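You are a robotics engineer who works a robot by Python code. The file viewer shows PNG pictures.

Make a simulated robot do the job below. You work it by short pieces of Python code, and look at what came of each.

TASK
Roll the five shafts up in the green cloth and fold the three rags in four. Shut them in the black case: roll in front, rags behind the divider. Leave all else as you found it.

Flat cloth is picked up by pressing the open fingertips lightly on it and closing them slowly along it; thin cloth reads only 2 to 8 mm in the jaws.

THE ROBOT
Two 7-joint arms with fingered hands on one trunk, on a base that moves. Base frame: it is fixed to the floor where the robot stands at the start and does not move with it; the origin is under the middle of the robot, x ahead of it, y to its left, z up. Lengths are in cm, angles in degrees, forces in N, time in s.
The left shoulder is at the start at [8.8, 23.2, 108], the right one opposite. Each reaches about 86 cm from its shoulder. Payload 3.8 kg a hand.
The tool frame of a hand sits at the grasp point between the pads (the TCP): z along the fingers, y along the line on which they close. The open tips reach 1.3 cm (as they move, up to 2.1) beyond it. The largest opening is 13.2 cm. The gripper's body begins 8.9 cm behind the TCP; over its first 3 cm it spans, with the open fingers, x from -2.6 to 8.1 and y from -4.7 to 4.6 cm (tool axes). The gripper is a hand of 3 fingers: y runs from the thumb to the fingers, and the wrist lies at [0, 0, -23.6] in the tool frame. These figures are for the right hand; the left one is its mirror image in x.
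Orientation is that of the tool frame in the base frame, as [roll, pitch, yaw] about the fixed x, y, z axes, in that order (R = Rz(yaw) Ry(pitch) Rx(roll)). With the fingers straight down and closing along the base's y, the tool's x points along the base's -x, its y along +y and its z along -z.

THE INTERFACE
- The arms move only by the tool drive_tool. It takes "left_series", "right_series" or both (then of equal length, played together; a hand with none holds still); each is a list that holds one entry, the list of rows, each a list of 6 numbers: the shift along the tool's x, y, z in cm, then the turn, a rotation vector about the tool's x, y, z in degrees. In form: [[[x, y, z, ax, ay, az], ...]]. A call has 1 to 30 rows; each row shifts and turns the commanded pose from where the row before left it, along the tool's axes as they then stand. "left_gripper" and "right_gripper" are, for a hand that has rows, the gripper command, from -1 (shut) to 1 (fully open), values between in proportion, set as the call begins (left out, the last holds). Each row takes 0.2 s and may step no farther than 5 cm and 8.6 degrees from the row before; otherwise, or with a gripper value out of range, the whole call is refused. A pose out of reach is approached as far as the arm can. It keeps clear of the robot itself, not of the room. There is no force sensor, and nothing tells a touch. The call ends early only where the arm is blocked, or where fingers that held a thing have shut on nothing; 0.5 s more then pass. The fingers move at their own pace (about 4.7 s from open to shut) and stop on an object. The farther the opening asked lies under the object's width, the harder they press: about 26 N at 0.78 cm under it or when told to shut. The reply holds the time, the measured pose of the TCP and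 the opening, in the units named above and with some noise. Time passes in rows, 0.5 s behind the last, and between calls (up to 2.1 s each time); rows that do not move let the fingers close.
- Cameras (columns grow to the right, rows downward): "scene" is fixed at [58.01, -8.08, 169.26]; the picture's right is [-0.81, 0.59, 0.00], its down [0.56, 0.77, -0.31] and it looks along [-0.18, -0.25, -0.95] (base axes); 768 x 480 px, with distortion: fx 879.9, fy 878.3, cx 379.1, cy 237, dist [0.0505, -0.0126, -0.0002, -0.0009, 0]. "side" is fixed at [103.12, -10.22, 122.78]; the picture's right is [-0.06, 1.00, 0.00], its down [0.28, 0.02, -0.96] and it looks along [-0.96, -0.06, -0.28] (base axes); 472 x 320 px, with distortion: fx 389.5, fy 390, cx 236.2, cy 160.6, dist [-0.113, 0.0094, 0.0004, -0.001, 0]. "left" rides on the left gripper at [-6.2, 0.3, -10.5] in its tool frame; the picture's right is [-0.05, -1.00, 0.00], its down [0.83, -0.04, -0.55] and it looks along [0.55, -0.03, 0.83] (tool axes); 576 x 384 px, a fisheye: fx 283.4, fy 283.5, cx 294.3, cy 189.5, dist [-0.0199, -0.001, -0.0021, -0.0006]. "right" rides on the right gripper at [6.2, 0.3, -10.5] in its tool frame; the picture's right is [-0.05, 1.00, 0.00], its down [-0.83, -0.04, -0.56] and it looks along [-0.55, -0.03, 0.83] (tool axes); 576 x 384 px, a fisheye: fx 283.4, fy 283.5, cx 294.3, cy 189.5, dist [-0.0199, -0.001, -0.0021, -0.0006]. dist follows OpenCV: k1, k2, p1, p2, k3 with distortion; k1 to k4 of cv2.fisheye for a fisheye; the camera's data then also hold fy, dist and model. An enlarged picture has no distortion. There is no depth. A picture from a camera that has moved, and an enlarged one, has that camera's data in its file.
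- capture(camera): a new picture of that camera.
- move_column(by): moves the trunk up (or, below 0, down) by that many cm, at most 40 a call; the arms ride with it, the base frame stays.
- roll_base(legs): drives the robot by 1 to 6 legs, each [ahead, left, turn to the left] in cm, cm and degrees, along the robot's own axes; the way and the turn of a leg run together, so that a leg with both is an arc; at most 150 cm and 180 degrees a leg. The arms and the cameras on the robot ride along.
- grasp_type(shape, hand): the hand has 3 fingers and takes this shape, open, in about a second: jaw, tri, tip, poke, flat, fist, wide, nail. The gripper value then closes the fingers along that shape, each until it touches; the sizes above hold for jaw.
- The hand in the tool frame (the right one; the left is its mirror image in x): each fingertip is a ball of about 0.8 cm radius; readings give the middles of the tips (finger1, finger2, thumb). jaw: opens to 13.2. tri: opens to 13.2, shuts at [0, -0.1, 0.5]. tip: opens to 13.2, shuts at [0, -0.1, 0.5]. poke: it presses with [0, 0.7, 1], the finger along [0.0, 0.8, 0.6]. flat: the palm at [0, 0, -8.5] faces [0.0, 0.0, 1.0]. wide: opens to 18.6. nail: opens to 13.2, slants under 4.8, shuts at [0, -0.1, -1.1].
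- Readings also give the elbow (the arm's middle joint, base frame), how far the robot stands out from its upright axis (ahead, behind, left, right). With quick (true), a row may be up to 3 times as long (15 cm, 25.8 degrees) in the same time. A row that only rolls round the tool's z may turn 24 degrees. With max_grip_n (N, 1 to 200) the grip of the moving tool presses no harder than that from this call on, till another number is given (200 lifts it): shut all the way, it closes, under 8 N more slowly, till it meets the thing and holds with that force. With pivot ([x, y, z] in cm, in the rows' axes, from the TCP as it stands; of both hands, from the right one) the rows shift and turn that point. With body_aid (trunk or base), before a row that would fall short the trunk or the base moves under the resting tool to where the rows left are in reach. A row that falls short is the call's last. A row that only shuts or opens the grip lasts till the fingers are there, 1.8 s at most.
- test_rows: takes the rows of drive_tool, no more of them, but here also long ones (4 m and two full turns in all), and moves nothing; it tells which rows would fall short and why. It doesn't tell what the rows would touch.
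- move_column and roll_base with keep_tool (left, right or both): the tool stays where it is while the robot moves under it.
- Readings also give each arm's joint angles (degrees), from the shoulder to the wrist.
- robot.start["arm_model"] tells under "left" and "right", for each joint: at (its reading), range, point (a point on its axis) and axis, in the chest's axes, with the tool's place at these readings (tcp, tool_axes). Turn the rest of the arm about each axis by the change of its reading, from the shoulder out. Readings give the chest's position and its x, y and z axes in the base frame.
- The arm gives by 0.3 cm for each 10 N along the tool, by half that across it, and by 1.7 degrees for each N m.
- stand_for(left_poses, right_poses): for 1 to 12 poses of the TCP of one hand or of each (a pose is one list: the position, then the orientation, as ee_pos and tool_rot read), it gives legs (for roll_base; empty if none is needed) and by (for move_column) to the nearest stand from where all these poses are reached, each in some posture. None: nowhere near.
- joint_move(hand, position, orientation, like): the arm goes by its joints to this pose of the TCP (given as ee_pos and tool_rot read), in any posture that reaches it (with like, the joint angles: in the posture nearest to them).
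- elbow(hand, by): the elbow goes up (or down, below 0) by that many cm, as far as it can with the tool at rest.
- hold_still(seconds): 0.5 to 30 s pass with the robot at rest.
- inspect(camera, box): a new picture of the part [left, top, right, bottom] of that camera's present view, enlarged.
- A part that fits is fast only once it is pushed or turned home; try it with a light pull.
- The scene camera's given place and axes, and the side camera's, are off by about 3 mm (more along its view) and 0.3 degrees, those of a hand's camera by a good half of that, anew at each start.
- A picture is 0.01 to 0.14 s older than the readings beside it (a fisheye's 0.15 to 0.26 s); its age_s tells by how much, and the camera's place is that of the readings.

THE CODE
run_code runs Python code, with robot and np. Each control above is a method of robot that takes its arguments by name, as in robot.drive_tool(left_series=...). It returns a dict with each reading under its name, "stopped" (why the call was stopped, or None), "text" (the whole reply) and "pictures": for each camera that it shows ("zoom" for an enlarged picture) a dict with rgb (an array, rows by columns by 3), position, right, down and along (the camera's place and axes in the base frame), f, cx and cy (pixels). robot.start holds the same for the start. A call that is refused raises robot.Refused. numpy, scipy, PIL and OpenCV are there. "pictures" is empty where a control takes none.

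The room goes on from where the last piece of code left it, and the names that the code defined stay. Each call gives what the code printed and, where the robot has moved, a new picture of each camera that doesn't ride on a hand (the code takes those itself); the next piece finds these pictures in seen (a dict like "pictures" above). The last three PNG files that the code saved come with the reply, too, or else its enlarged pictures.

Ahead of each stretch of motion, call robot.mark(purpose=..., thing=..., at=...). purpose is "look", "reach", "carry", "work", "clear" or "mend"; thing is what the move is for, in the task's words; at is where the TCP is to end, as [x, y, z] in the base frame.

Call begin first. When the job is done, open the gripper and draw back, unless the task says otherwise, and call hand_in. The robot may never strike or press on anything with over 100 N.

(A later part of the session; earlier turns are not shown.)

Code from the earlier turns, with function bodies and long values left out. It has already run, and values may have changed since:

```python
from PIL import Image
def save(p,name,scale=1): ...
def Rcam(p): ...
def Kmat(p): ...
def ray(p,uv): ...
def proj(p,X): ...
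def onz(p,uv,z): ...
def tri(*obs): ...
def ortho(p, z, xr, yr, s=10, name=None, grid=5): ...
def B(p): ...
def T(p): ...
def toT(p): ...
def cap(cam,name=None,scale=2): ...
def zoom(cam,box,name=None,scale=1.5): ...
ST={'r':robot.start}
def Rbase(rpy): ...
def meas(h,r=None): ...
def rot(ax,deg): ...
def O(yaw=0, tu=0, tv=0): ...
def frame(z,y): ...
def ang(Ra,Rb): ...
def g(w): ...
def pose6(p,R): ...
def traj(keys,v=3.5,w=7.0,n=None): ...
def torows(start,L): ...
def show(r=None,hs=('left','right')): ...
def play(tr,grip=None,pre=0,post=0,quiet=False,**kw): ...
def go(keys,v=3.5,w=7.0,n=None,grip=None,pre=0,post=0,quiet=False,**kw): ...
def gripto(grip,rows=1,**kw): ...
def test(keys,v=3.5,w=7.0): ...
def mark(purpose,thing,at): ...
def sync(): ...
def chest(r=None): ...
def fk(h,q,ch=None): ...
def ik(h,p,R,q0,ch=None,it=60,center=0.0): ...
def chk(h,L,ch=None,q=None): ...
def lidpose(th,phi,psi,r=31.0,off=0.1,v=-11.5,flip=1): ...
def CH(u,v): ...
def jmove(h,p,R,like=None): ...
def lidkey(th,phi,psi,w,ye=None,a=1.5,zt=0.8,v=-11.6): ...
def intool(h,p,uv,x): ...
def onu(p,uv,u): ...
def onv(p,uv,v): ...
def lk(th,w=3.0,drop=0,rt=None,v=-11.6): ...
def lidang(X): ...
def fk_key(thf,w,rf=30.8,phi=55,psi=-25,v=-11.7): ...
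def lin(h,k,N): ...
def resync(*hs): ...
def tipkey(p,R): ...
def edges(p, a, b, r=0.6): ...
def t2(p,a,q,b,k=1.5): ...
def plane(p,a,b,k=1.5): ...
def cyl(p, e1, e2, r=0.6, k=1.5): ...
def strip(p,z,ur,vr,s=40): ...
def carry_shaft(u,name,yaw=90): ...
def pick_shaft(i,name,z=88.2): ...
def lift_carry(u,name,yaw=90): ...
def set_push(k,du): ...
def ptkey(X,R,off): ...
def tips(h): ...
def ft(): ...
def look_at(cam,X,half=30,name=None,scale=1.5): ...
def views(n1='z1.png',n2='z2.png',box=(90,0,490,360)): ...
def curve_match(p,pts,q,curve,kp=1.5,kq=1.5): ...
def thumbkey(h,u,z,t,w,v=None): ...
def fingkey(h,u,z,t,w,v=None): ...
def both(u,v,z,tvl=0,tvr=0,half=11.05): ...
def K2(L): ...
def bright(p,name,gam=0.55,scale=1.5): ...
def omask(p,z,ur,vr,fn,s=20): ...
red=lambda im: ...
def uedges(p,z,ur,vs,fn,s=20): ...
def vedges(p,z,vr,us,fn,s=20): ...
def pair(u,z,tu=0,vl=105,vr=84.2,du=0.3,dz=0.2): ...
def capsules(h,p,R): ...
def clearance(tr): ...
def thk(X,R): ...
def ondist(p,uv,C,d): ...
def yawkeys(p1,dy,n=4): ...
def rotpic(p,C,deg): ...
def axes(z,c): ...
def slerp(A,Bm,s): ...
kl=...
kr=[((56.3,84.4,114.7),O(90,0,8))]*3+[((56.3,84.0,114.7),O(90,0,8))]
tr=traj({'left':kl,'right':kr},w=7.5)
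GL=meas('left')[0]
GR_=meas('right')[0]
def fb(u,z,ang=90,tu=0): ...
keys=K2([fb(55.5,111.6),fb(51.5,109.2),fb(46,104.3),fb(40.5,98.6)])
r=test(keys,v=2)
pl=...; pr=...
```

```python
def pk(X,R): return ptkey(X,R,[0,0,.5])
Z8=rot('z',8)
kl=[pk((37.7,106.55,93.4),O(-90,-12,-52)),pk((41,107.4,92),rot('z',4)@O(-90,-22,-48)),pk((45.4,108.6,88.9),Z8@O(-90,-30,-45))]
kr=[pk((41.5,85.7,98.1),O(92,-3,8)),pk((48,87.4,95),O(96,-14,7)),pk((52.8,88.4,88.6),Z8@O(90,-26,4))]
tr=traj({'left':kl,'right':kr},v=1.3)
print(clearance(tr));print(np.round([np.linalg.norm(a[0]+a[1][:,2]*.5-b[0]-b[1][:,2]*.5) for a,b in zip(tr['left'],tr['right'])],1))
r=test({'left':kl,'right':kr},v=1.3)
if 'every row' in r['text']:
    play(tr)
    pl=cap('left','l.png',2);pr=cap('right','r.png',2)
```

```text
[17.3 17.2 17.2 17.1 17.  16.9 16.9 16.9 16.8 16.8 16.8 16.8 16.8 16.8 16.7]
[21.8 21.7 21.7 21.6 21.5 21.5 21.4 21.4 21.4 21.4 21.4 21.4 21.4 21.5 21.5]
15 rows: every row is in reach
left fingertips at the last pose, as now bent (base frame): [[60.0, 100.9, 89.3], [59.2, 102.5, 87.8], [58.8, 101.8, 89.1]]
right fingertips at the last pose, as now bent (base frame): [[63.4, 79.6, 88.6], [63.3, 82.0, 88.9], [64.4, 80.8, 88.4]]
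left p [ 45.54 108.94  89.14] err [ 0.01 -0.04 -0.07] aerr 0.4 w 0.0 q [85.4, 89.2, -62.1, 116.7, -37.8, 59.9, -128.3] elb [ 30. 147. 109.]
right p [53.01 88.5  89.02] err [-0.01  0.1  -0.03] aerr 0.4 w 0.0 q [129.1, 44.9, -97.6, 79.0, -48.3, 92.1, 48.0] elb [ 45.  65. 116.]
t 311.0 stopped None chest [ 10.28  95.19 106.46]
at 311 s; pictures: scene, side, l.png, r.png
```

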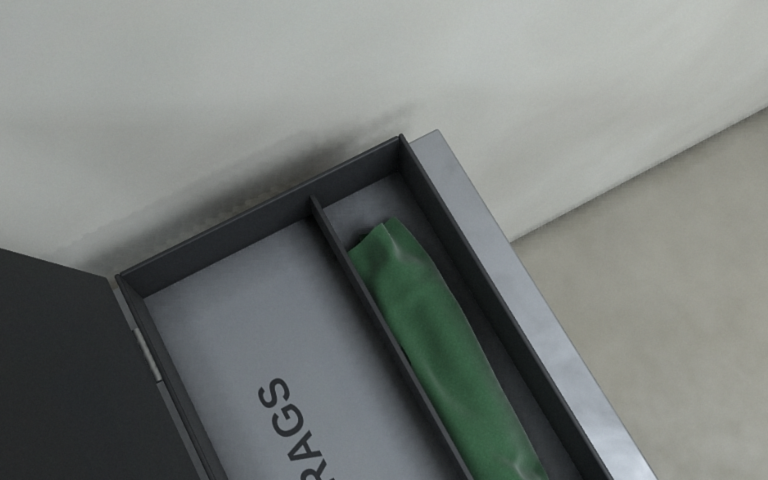

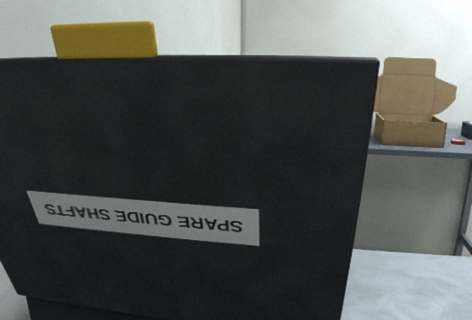

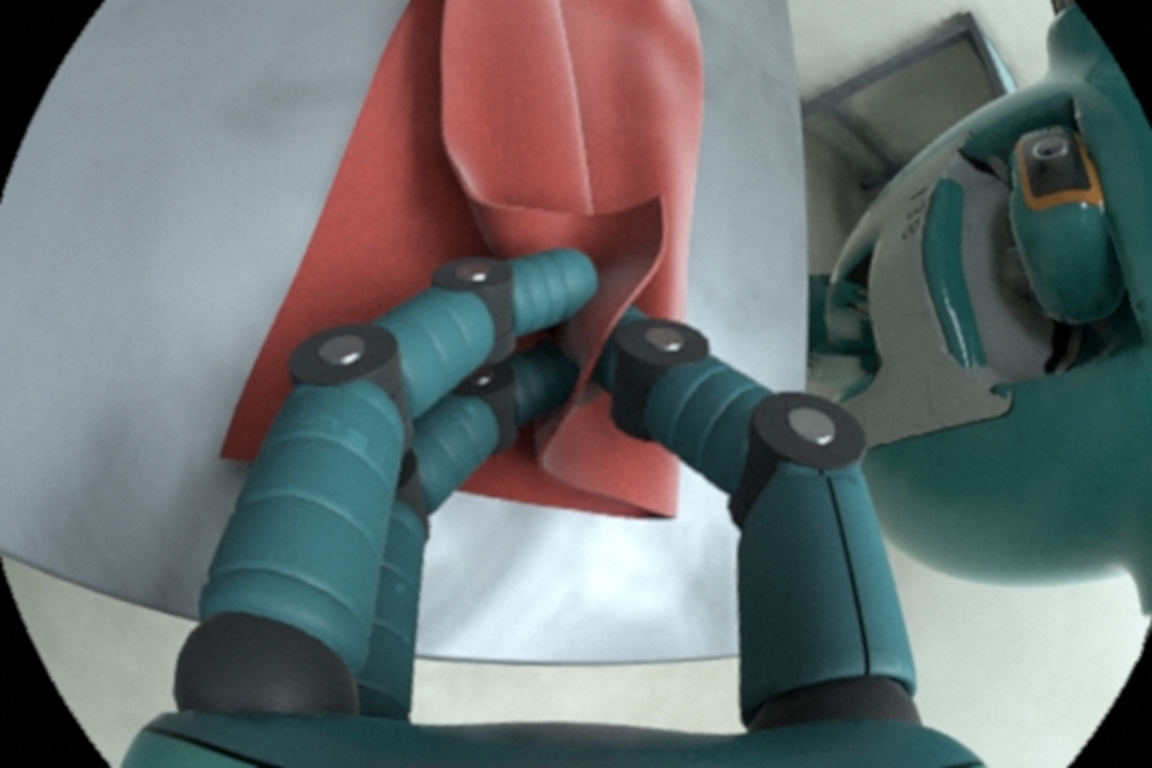

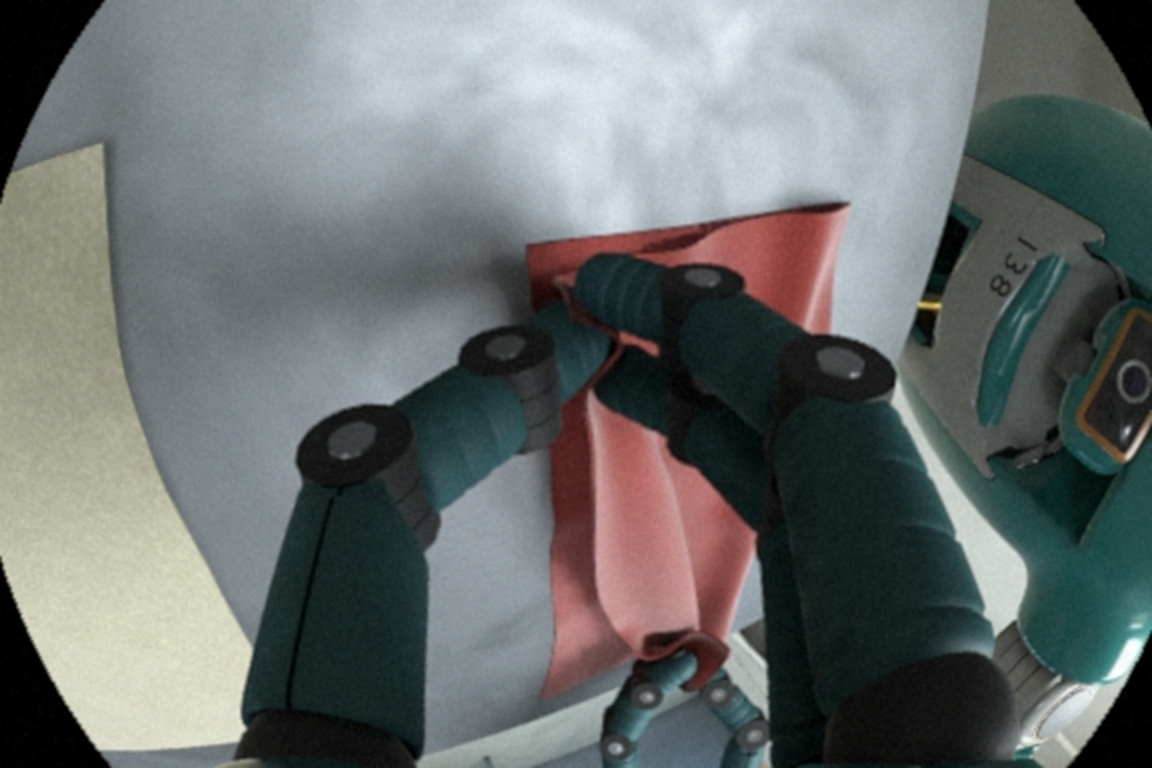

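```python
A=onz(pr,(527/2,244/2),86.35);Bq=onz(pr,(850/2,203/2),86.6);print('R corner',A,'R crease',Bq,np.linalg.norm(A-Bq))
A=onz(pl,(220/2,457/2),85.9);Bq=onz(pl,(677/2,517/2),86.2);print('L corner',A,'L crease',Bq,np.linalg.norm(A-Bq))
print('held corner',t2(pl,(661,197),pr,(726,648),2),'kink',t2(pl,(446,150),pr,(603,605),2))
```

```text
R corner [53.36 87.11 86.35] R crease [41.86 86.3  86.6 ] 11.532131111841647
L corner [ 52.47 112.94  85.9 ] L crease [ 39.98 112.03  86.2 ] 12.52247709637215
held corner (array([ 45.13, 105.58,  90.55]), [0.06, 0.06]) kink (array([ 49.5 , 104.15,  86.55]), [0.17, 0.17])
at 311 s; pictures: none, as the robot has not moved
```

```python
Z3=rot('z',3)
go({'left':[pk((47.5,109.0,88.8),Z3@O(-90,-30,-45))],'right':[pk((54.3,88.3,88.3),Z3@O(90,-26,4))]},v=0.8)
mark('clear','the red rag',(57,98,97))
kl=[pk((48.6,109.6,89.0),O(-90,-18,-42)),pk((51.5,110.2,88.4),O(-90,5,-35)),pk((56.5,110.8,88.4),O(-90,10,-30)),pk((58,112,97),O(-70,5,-20))]
kr=[pk((55.2,88.1,89.0),O(92,-22,3)),pk((57,87.8,90.3),O(92,-16,2)),pk((58,87.5,93),O(92,-8,0)),pk((57,87,98),O(100,0,0))]
tr=traj({'left':kl,'right':kr},n=[5,4,4,4]);print(clearance(tr))
play(tr,grip={'left':3.7,'right':3.7})
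pl=cap('left','l.png',2);pr=cap('right','r.png',2)
zl=zoom('left',[60,0,520,300]);zr=zoom('right',[60,0,520,300])
a=ortho(zl,85.9,(32,62),(80,118),s=16);b=ortho(zr,86.4,(32,62),(80,118),s=16)
Image.fromarray(np.hstack([a,b])).save('o.png')
```

```text
left p [ 47.77 109.33  89.07] err [ 0.11 -0.03 -0.04] aerr 0.1 w 0.0 q [87.0, 83.9, -61.7, 108.3, -38.0, 67.7, -131.9] elb [ 33. 146. 107.]
right p [54.57 88.45 88.72] err [ 0.05  0.17 -0.03] aerr 0.2 w 0.0 q [128.4, 44.7, -97.8, 75.7, -47.9, 91.4, 49.7] elb [ 46.  65. 115.]
t 312.1 stopped None chest [ 10.28  95.19 106.46]
[17.  17.  17.1 17.1 17.2 17.3 17.5 17.7 17.5 16.9 16.2 15.7 15.5 15.2 14.5 14.3 14.4]
left p [ 57.99 112.27  97.45] err [ 0.03  0.1  -0.02] aerr 0.1 w 3.67 q [111.6, 78.9, -62.8, 104.1, -68.8, 81.7, -106.9] elb [ 37. 142. 113.]
right p [57.07 87.02 98.47] err [ 0.07  0.02 -0.03] aerr 0.1 w 3.74 q [143.4, 54.5, -97.1, 92.4, -61.5, 84.7, 52.8] elb [ 41.  62. 123.]
t 316.1 stopped None chest [ 10.25  95.19 106.57]
at 316 s; pictures: scene, side, l.png, r.png, o.png
```

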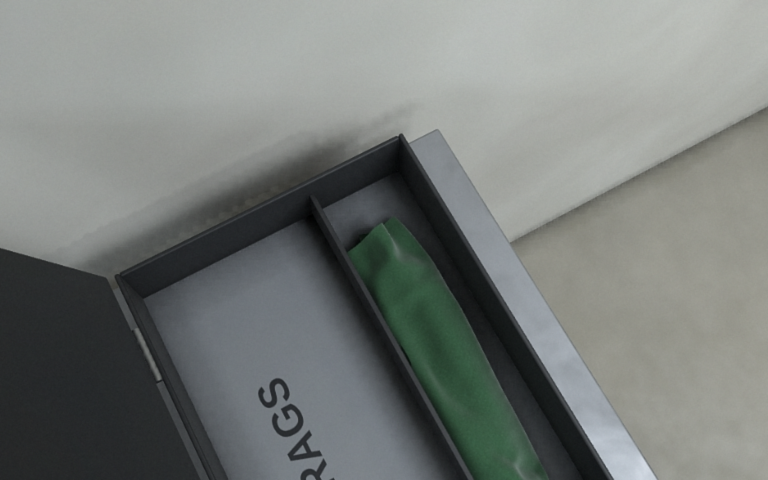

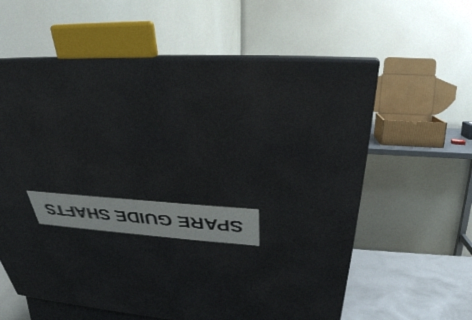

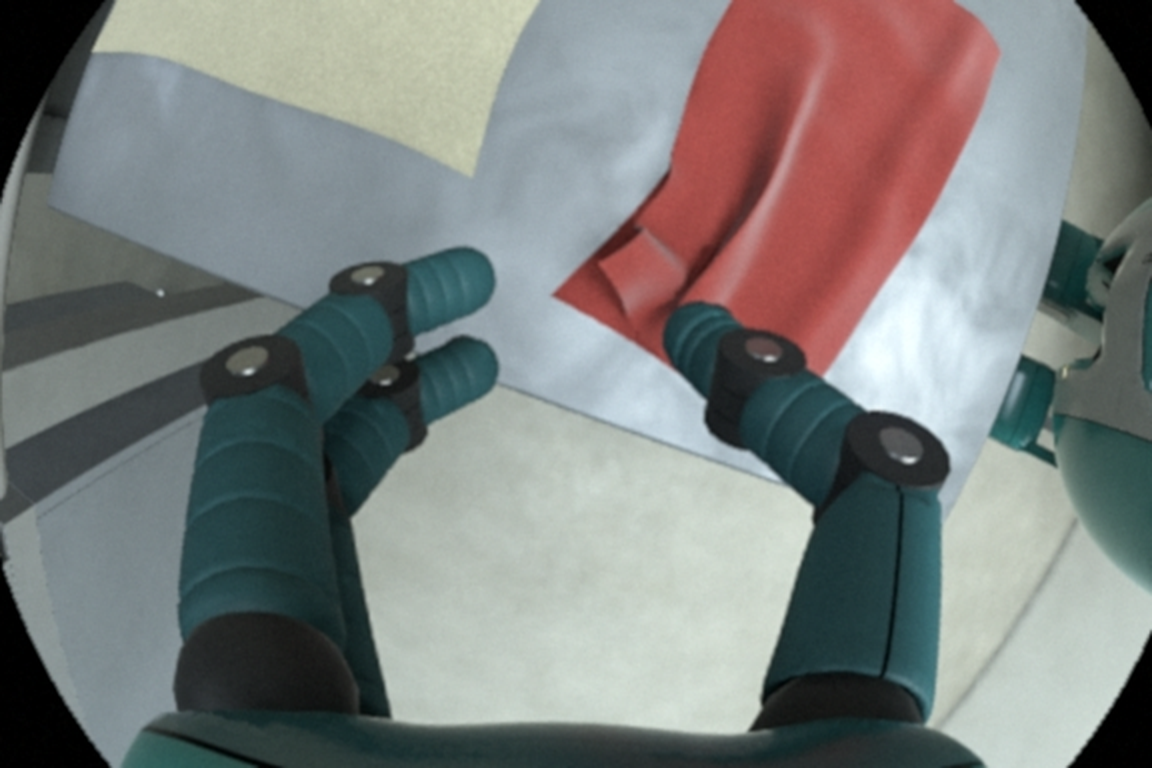

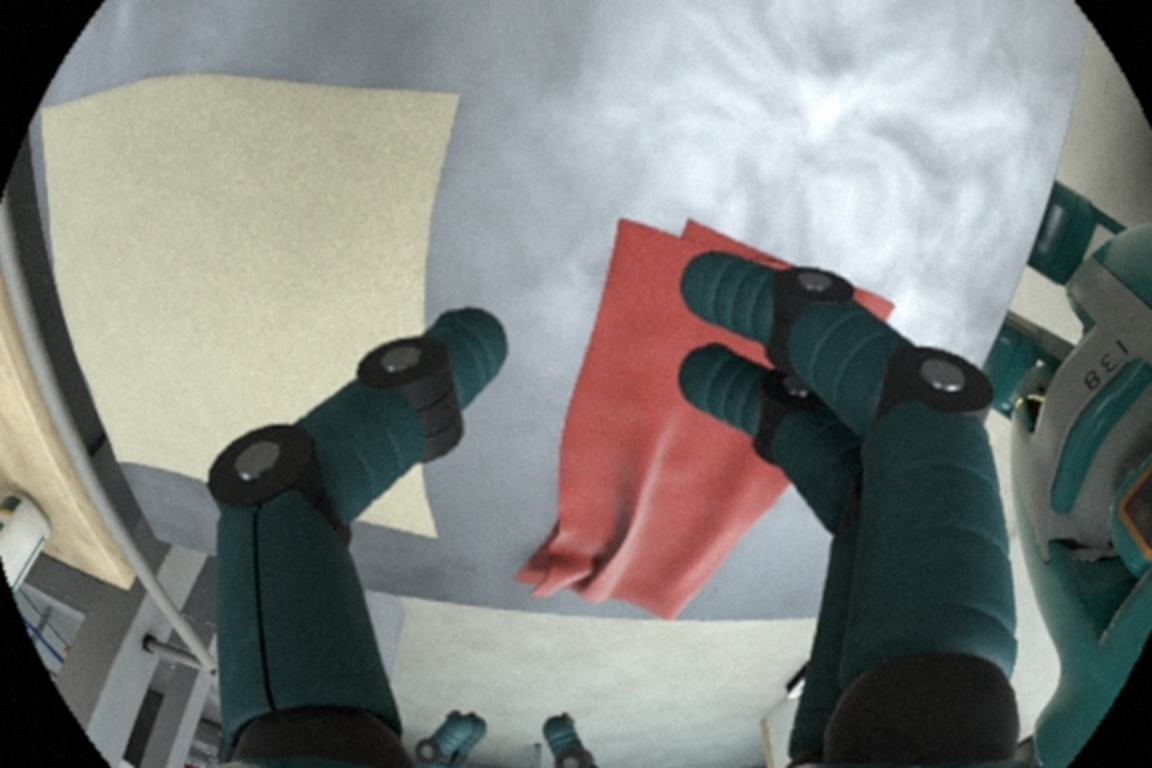

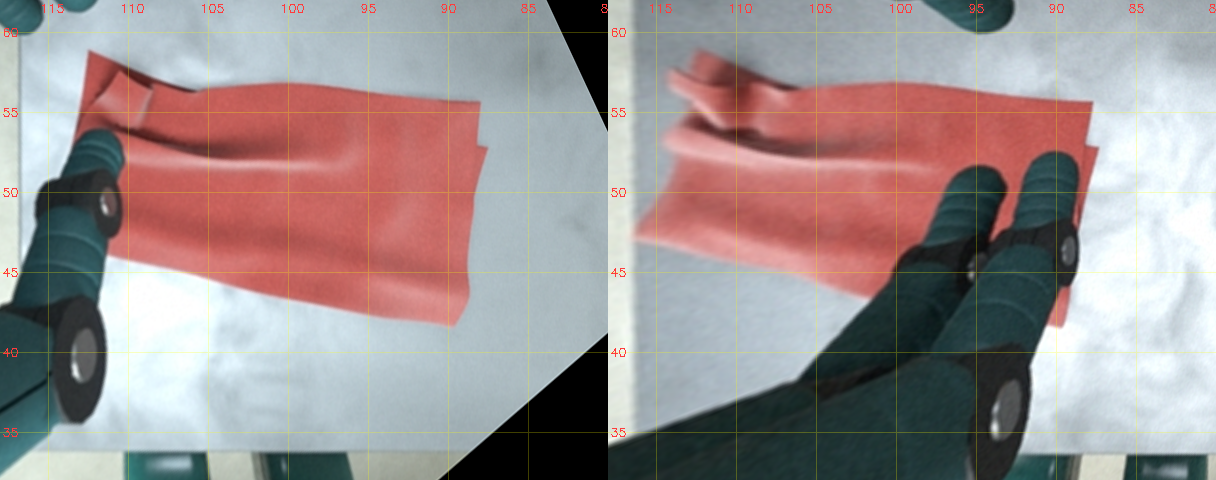

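```python
kl=[((57,117,101),O(-15,3,-14)),((55,120.5,103),O(40,0,-8)),((54,121,103),O(90,0,-4))]
kr=[((55,91,99),O(122)),((52.5,96.5,97.5),O(148)),((50.4,100,93.5),O(168))]
tr=traj({'left':kl,'right':kr},w=8);print(clearance(tr))
mark('reach','the red rag',(50.4,100,87.4))
play(tr,grip={'right':8})
pr=cap('right','r.png',2)
zr=zoom('right',[60,0,520,300])
b=ortho(zr,86.45,(36,62),(84,118),s=26,name='o.png',grid=2)
print(ST['r']['right_fingertips'])
```

```text
[14.7 15.2 15.9 16.6 16.1 15.8 15.6 15.4 15.4 15.4 15.5 15.2 14.9 14.8 14.7 14.6 14.1 13.  11.9 11.1 10.4  9.9  9.6]
left p [ 54.07 121.09 102.98] err [ 0.07  0.09 -0.02] aerr 0.4 w 3.67 q [133.1, 85.4, -79.8, 102.6, -64.4, 98.9, 49.8] elb [ 33. 143. 119.]
right p [ 50.42 100.07  93.44] err [ 0.02  0.07 -0.06] aerr 0.2 w 7.81 q [138.0, 36.9, -87.8, 94.6, -67.8, 82.2, 6.0] elb [ 45.  71. 120.]
t 321.1 stopped None chest [ 10.27  95.2  106.41]
[[1.11, 4.83, 0.52], [-1.22, 4.65, 0.51], [0.14, -4.88, 0.39]]
at 321 s; pictures: scene, side, r.png, o.png
```

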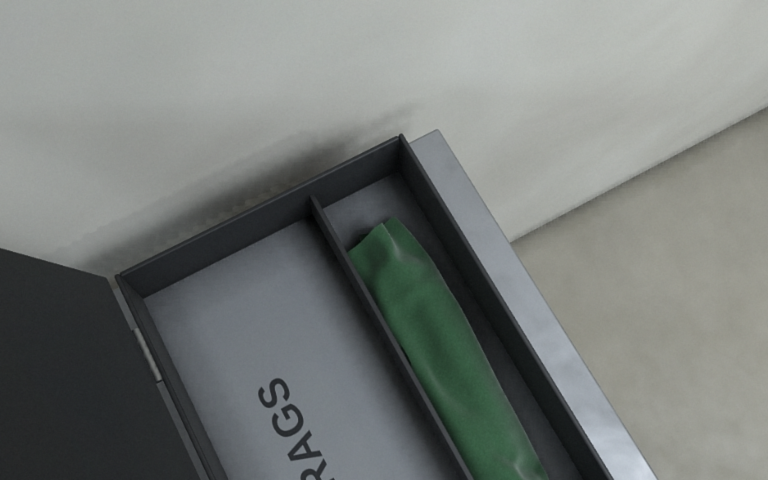

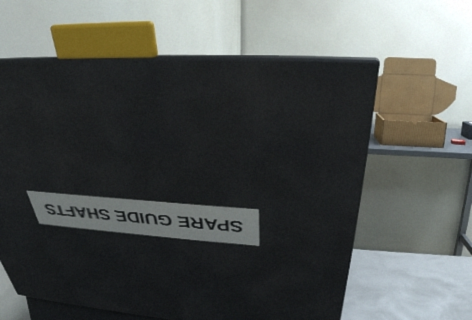

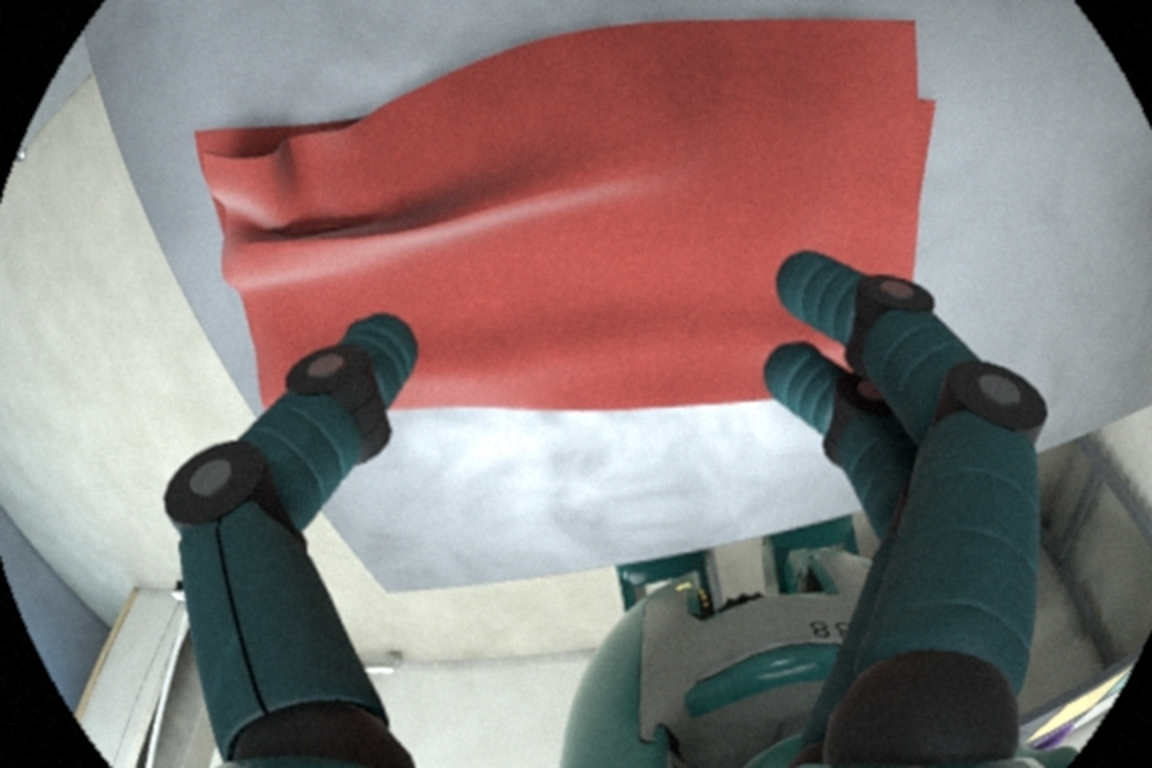

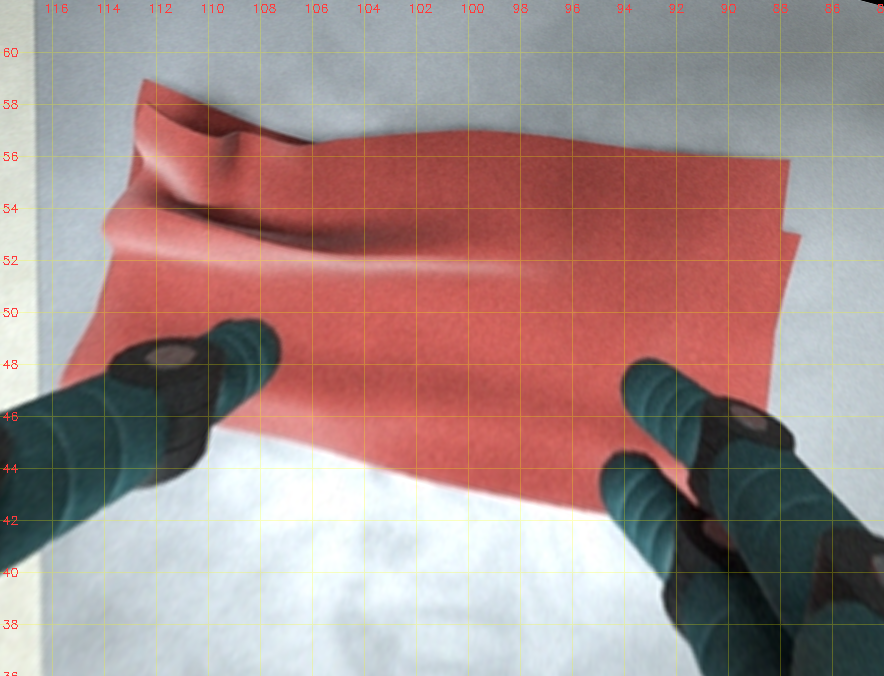

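```python
go({'right':[((50.1,100.7,88.7),O(167)),((50.1,100.7,87.3),O(167))]},v=[2.0,0.6])
mark('work','the red rag',(50.1,100.7,102))
gripto({'right':0},rows=10,max_grip_n=7)
print(ST['r']['right_fingertips'])
pr=cap('right','r.png',2)
zr=zoom('right',[190,0,410,170],'zr.png')
zl=look_at('left',(50,100.7,88),half=60,name='zl.png')
```

```text
right p [ 50.12 100.82  87.47] err [0.02 0.12 0.17] aerr 0.4 w 7.85 q [134.0, 33.9, -91.9, 96.2, -72.5, 76.1, 9.4] elb [ 46.  72. 117.]
t 322.4 stopped None chest [ 10.21  95.19 106.49]
right p [ 50.14 100.83  87.56] err [0.04 0.13 0.26] aerr 0.4 w 0.0 q [134.1, 34.1, -91.9, 96.3, -72.6, 75.9, 9.5] elb [ 46.  72. 118.]
t 328.3 stopped None chest [ 10.21  95.19 106.48]
[[1.19, 1.08, 0.59], [-1.25, 0.83, 0.69], [-0.04, -0.81, 0.58]]
at 328 s; pictures: scene, side, r.png, zr.png, zl.png
```

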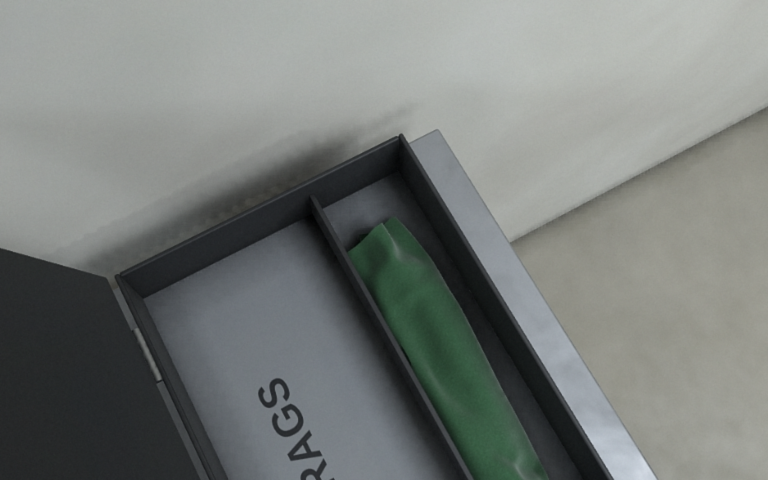

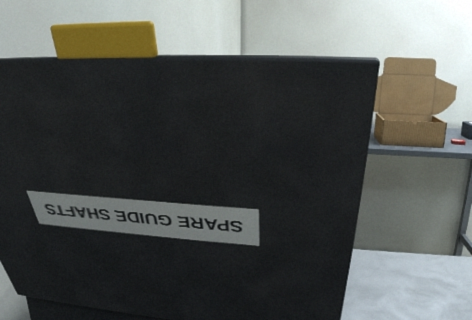

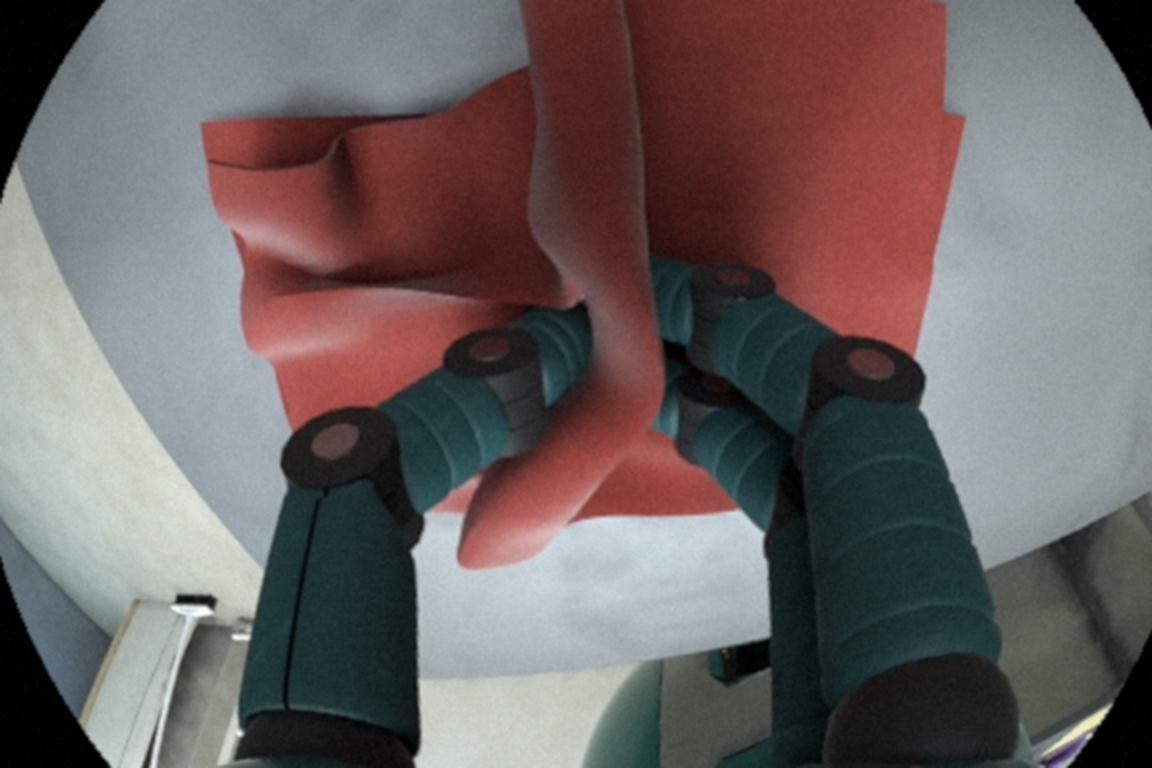

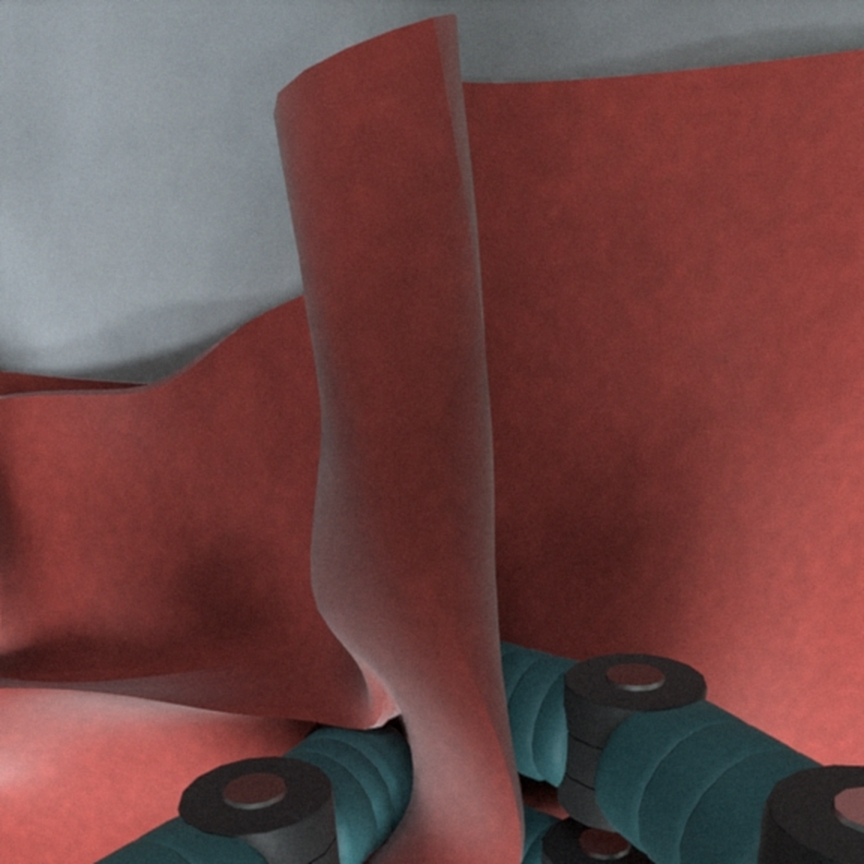

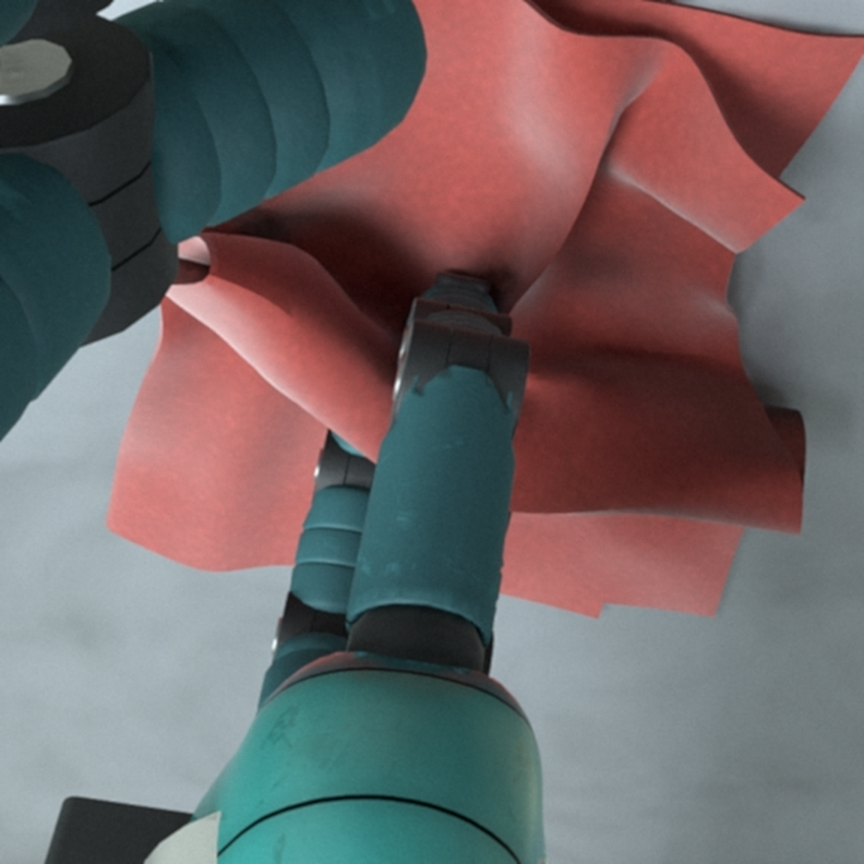

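```python
go({'right':[((50.1,100.7,93.3),O(167))]},v=0.9,grip={'right':0},max_grip_n=10)
print(ST['r']['right_fingertips'])
pr=cap('right','r.png',2)
zl=look_at('left',(50,100.7,90),half=60,name='zl.png')
```

```text
right p [ 50.18 100.77  93.31] err [0.08 0.07 0.01] aerr 0.2 w 0.0 q [138.1, 35.7, -88.0, 94.1, -67.7, 81.8, 7.4] elb [ 45.  72. 120.]
t 330.0 stopped None chest [ 10.23  95.19 106.48]
[[1.17, 0.93, 0.44], [-1.15, 0.78, 0.45], [0.01, -0.73, 0.51]]
at 330 s; pictures: scene, side, r.png, zl.png
```

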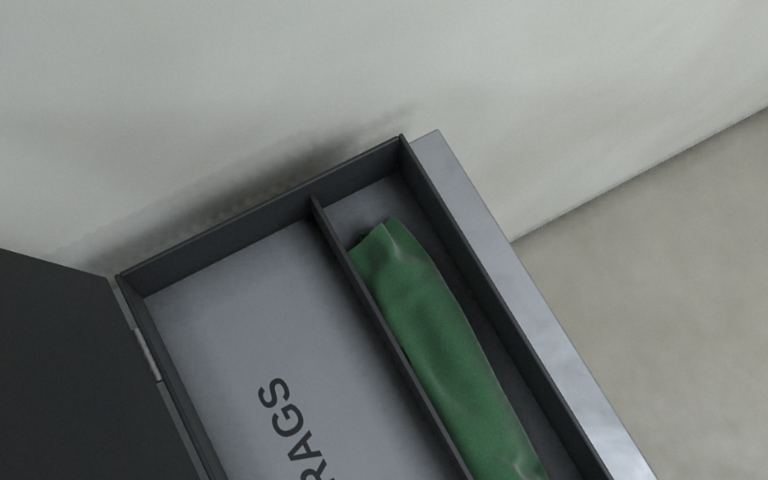

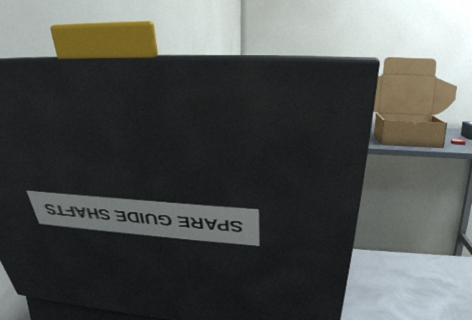

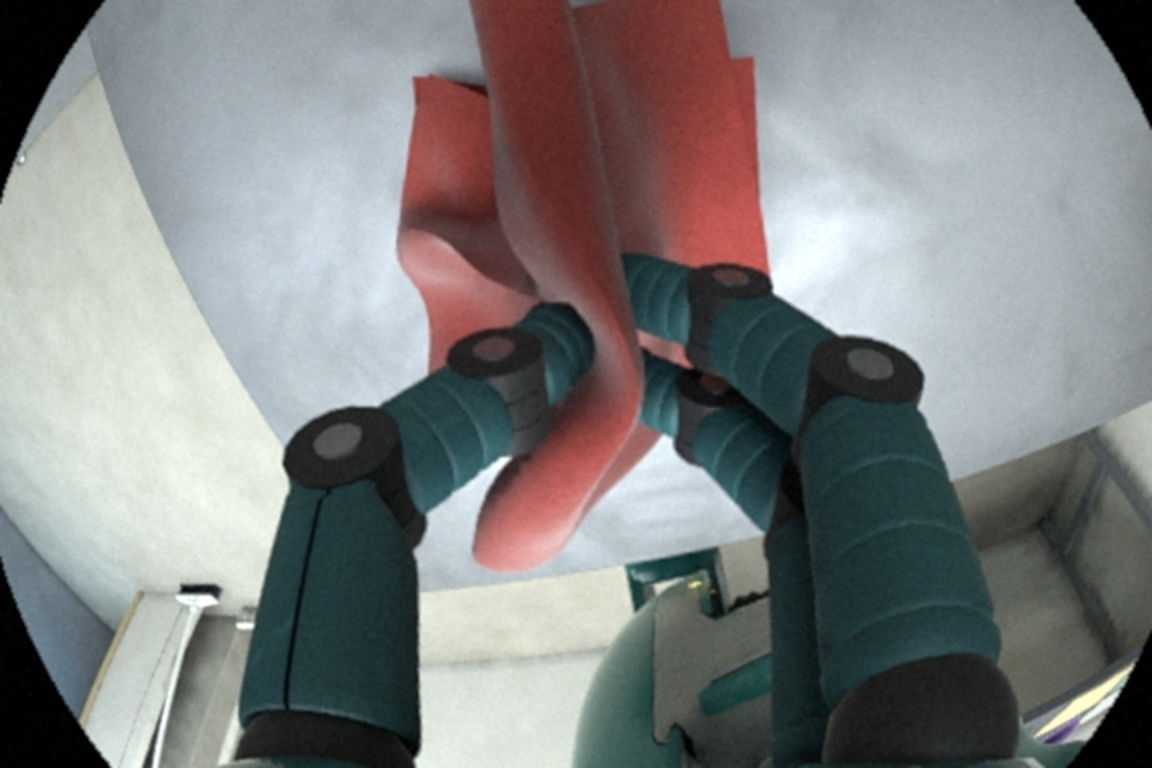

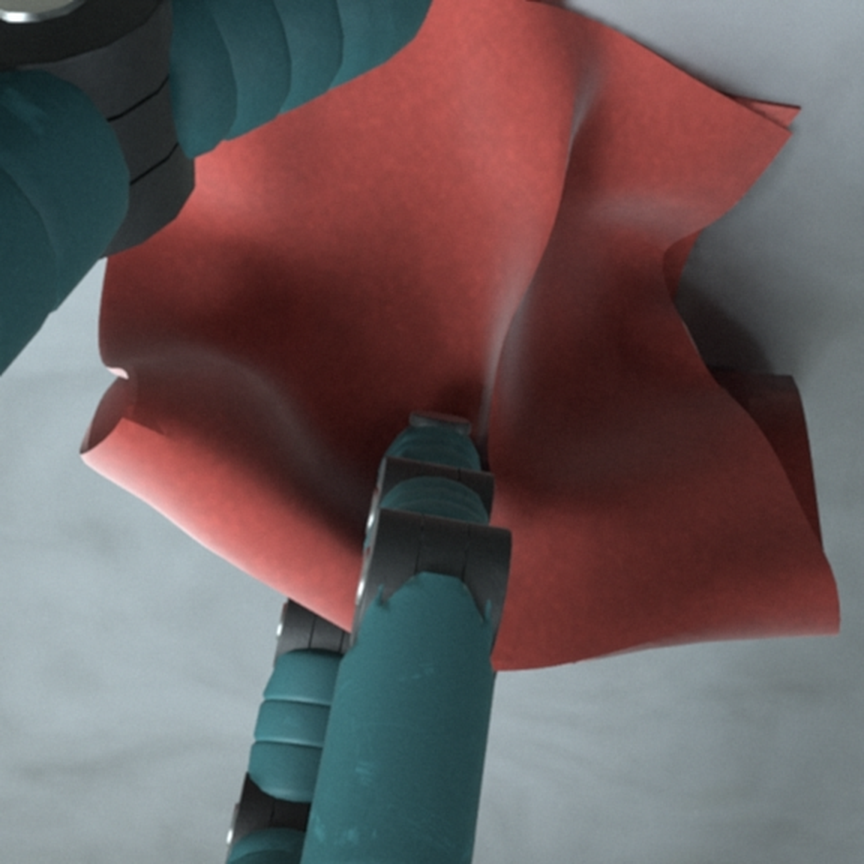

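```python
mark('carry','the red rag',(59,-14,89))
go({'right':[((50.1,100.3,99),O(168)),((51,93,105),O(175)),((52,84,106),O(180))]},v=[1.5,2.0,2.0])
print(ST['r']['right_fingertips'])
pr=cap('right','r.png',2)
zl=look_at('left',(52,84,102),half=45,name='zl.png')
zr=zoom('right',[170,0,430,200],'zr.png')
```

```text
right p [ 52.04  84.06 106.01] err [0.04 0.06 0.01] aerr 0.1 w 0.0 q [142.0, 62.4, -80.1, 98.7, -60.6, 99.4, -20.8] elb [ 39.  58. 123.]
t 333.4 stopped None chest [ 10.28  95.2  106.43]
[[1.17, 0.93, 0.44], [-1.15, 0.78, 0.45], [-0.04, -0.64, 0.43]]
at 334 s; pictures: scene, side, r.png, zl.png, zr.png
```

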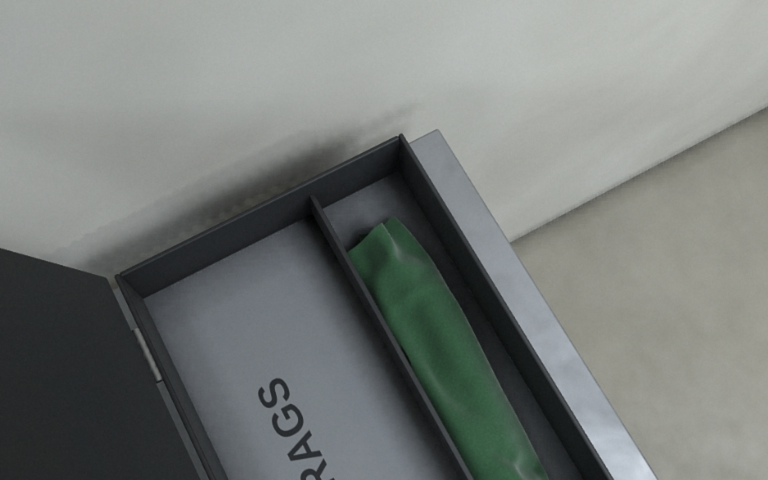

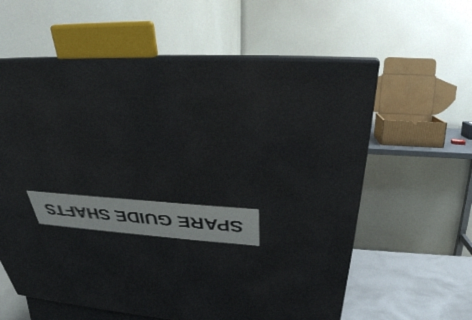

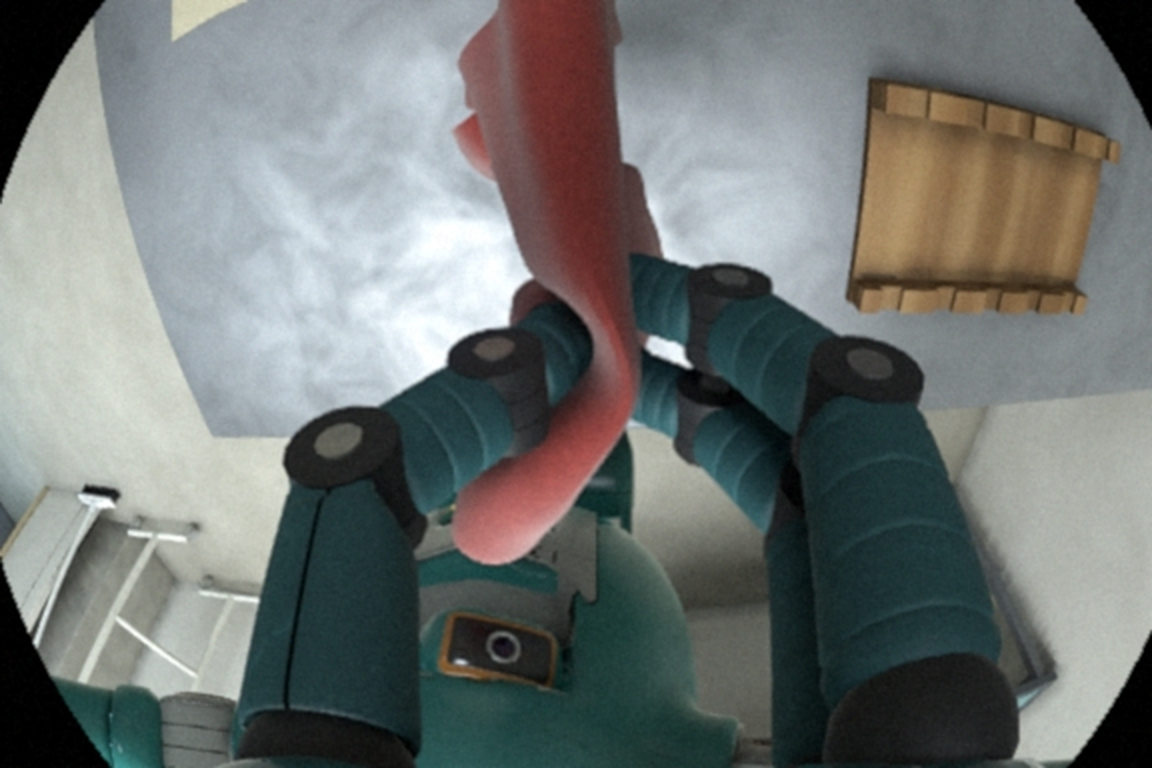

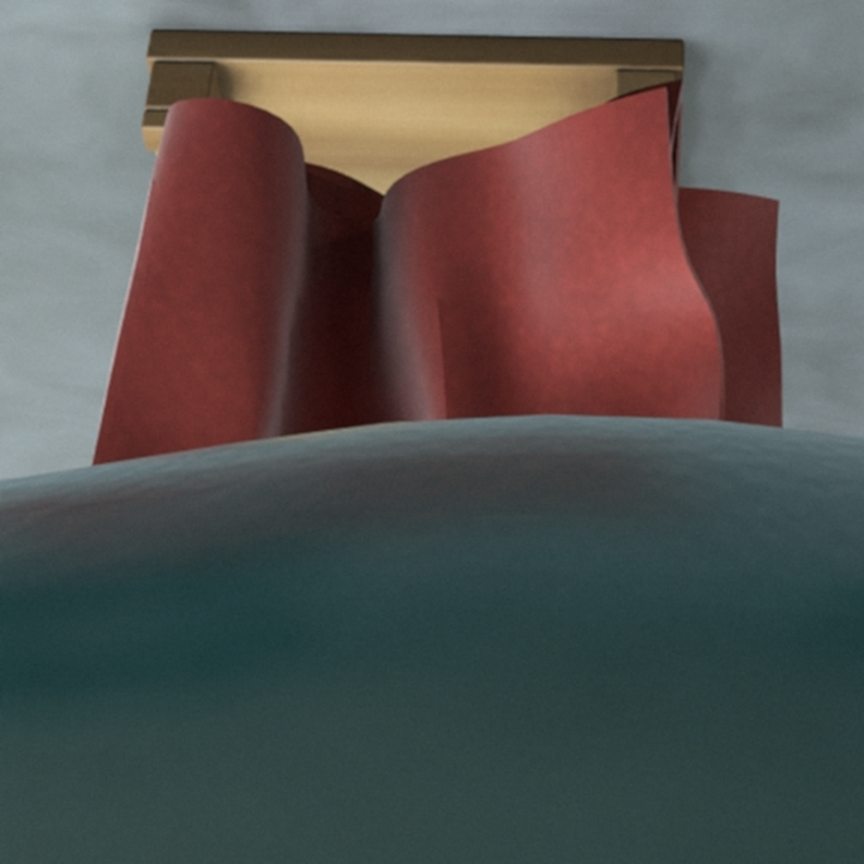

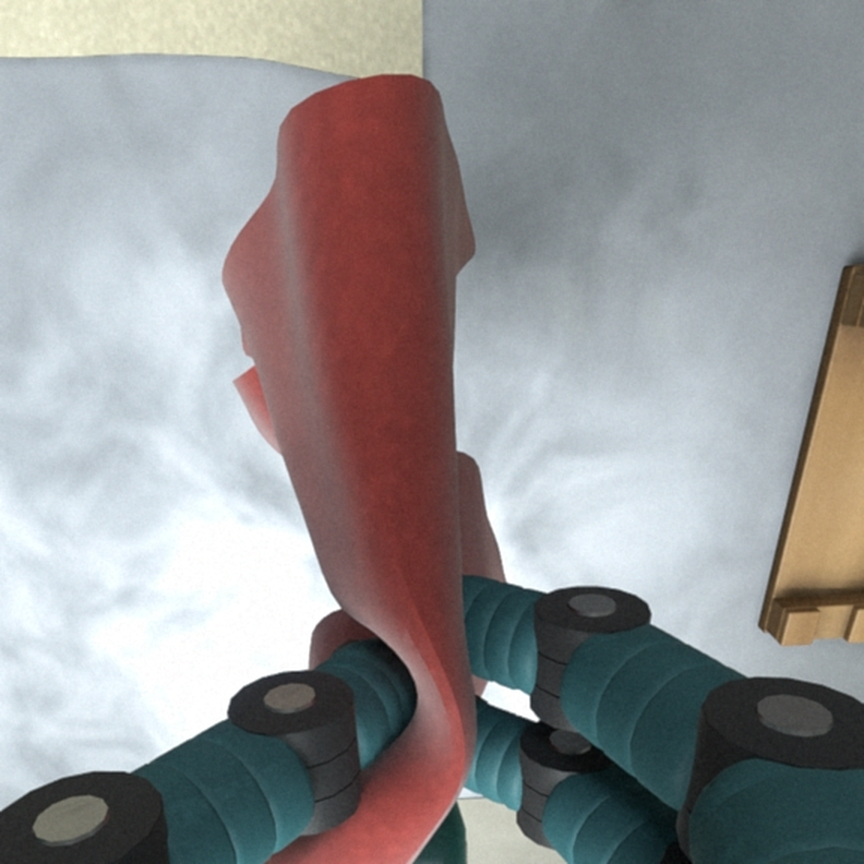

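```python
chk('right',[((56,5,106),O(180)),((59,-12,105),O(180,0,-5)),((59,-24,99),O(180,0,-8)),((59,-20,94),O(180,0,-15)),((59,-15,89.5),O(180,0,-28))],CH(8,31))
mark('carry','the red rag',(59,-15,89.5))
r=robot.roll_base(legs=[[3.0,-64,0.3]]);ST['r']=r;sync();show()
print(r['robot x, y, heading'],T(np.r_[r['robot x, y, heading'][:2],0]))
pr=cap('right','r.png',2)
zd=look_at('side',meas('right')[0]-[0,0,4],half=50,name='zd.png')
```

```text
right [ 56   5 106] [139.  82. -82.  99. -64. 104. -40.] e 0.0 elb [ 36. -15. 121.]
right [ 59 -12 105] [135.  91. -86.  84. -77. 109. -68.] e 0.0 elb [ 32. -19. 119.]
right [ 59 -24  99] [122.  97. -83.  75. -85. 101. -86.] e 0.0 elb [ 30. -21. 116.]
right [ 59 -20  94] [116.  97. -83.  90. -90.  96. -72.] e 0.0 elb [ 30. -21. 115.]
right [ 59.  -15.   89.5] [ 118.   89.  -92.  102. -100.   97.  -53.] e 0.0 elb [ 34. -19. 115.]
left p [ 56.55  56.47 102.95] err [0. 0. 0.] aerr 0.0 w 3.67 q [133.0, 85.3, -79.8, 102.6, -64.4, 98.9, 49.7] elb [ 35.  78. 119.]
right p [ 55.01  19.47 105.96] err [0. 0. 0.] aerr 0.0 w 0.0 q [142.0, 62.3, -80.2, 98.7, -60.6, 99.3, -20.7] elb [ 43.  -7. 123.]
t 340.6 stopped None chest [ 13.09  30.03 106.42]
[12.85, 28.77, -7.3] [ 8.98 30.2   0.  ]
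at 341 s; pictures: scene, side, r.png, zd.png
```

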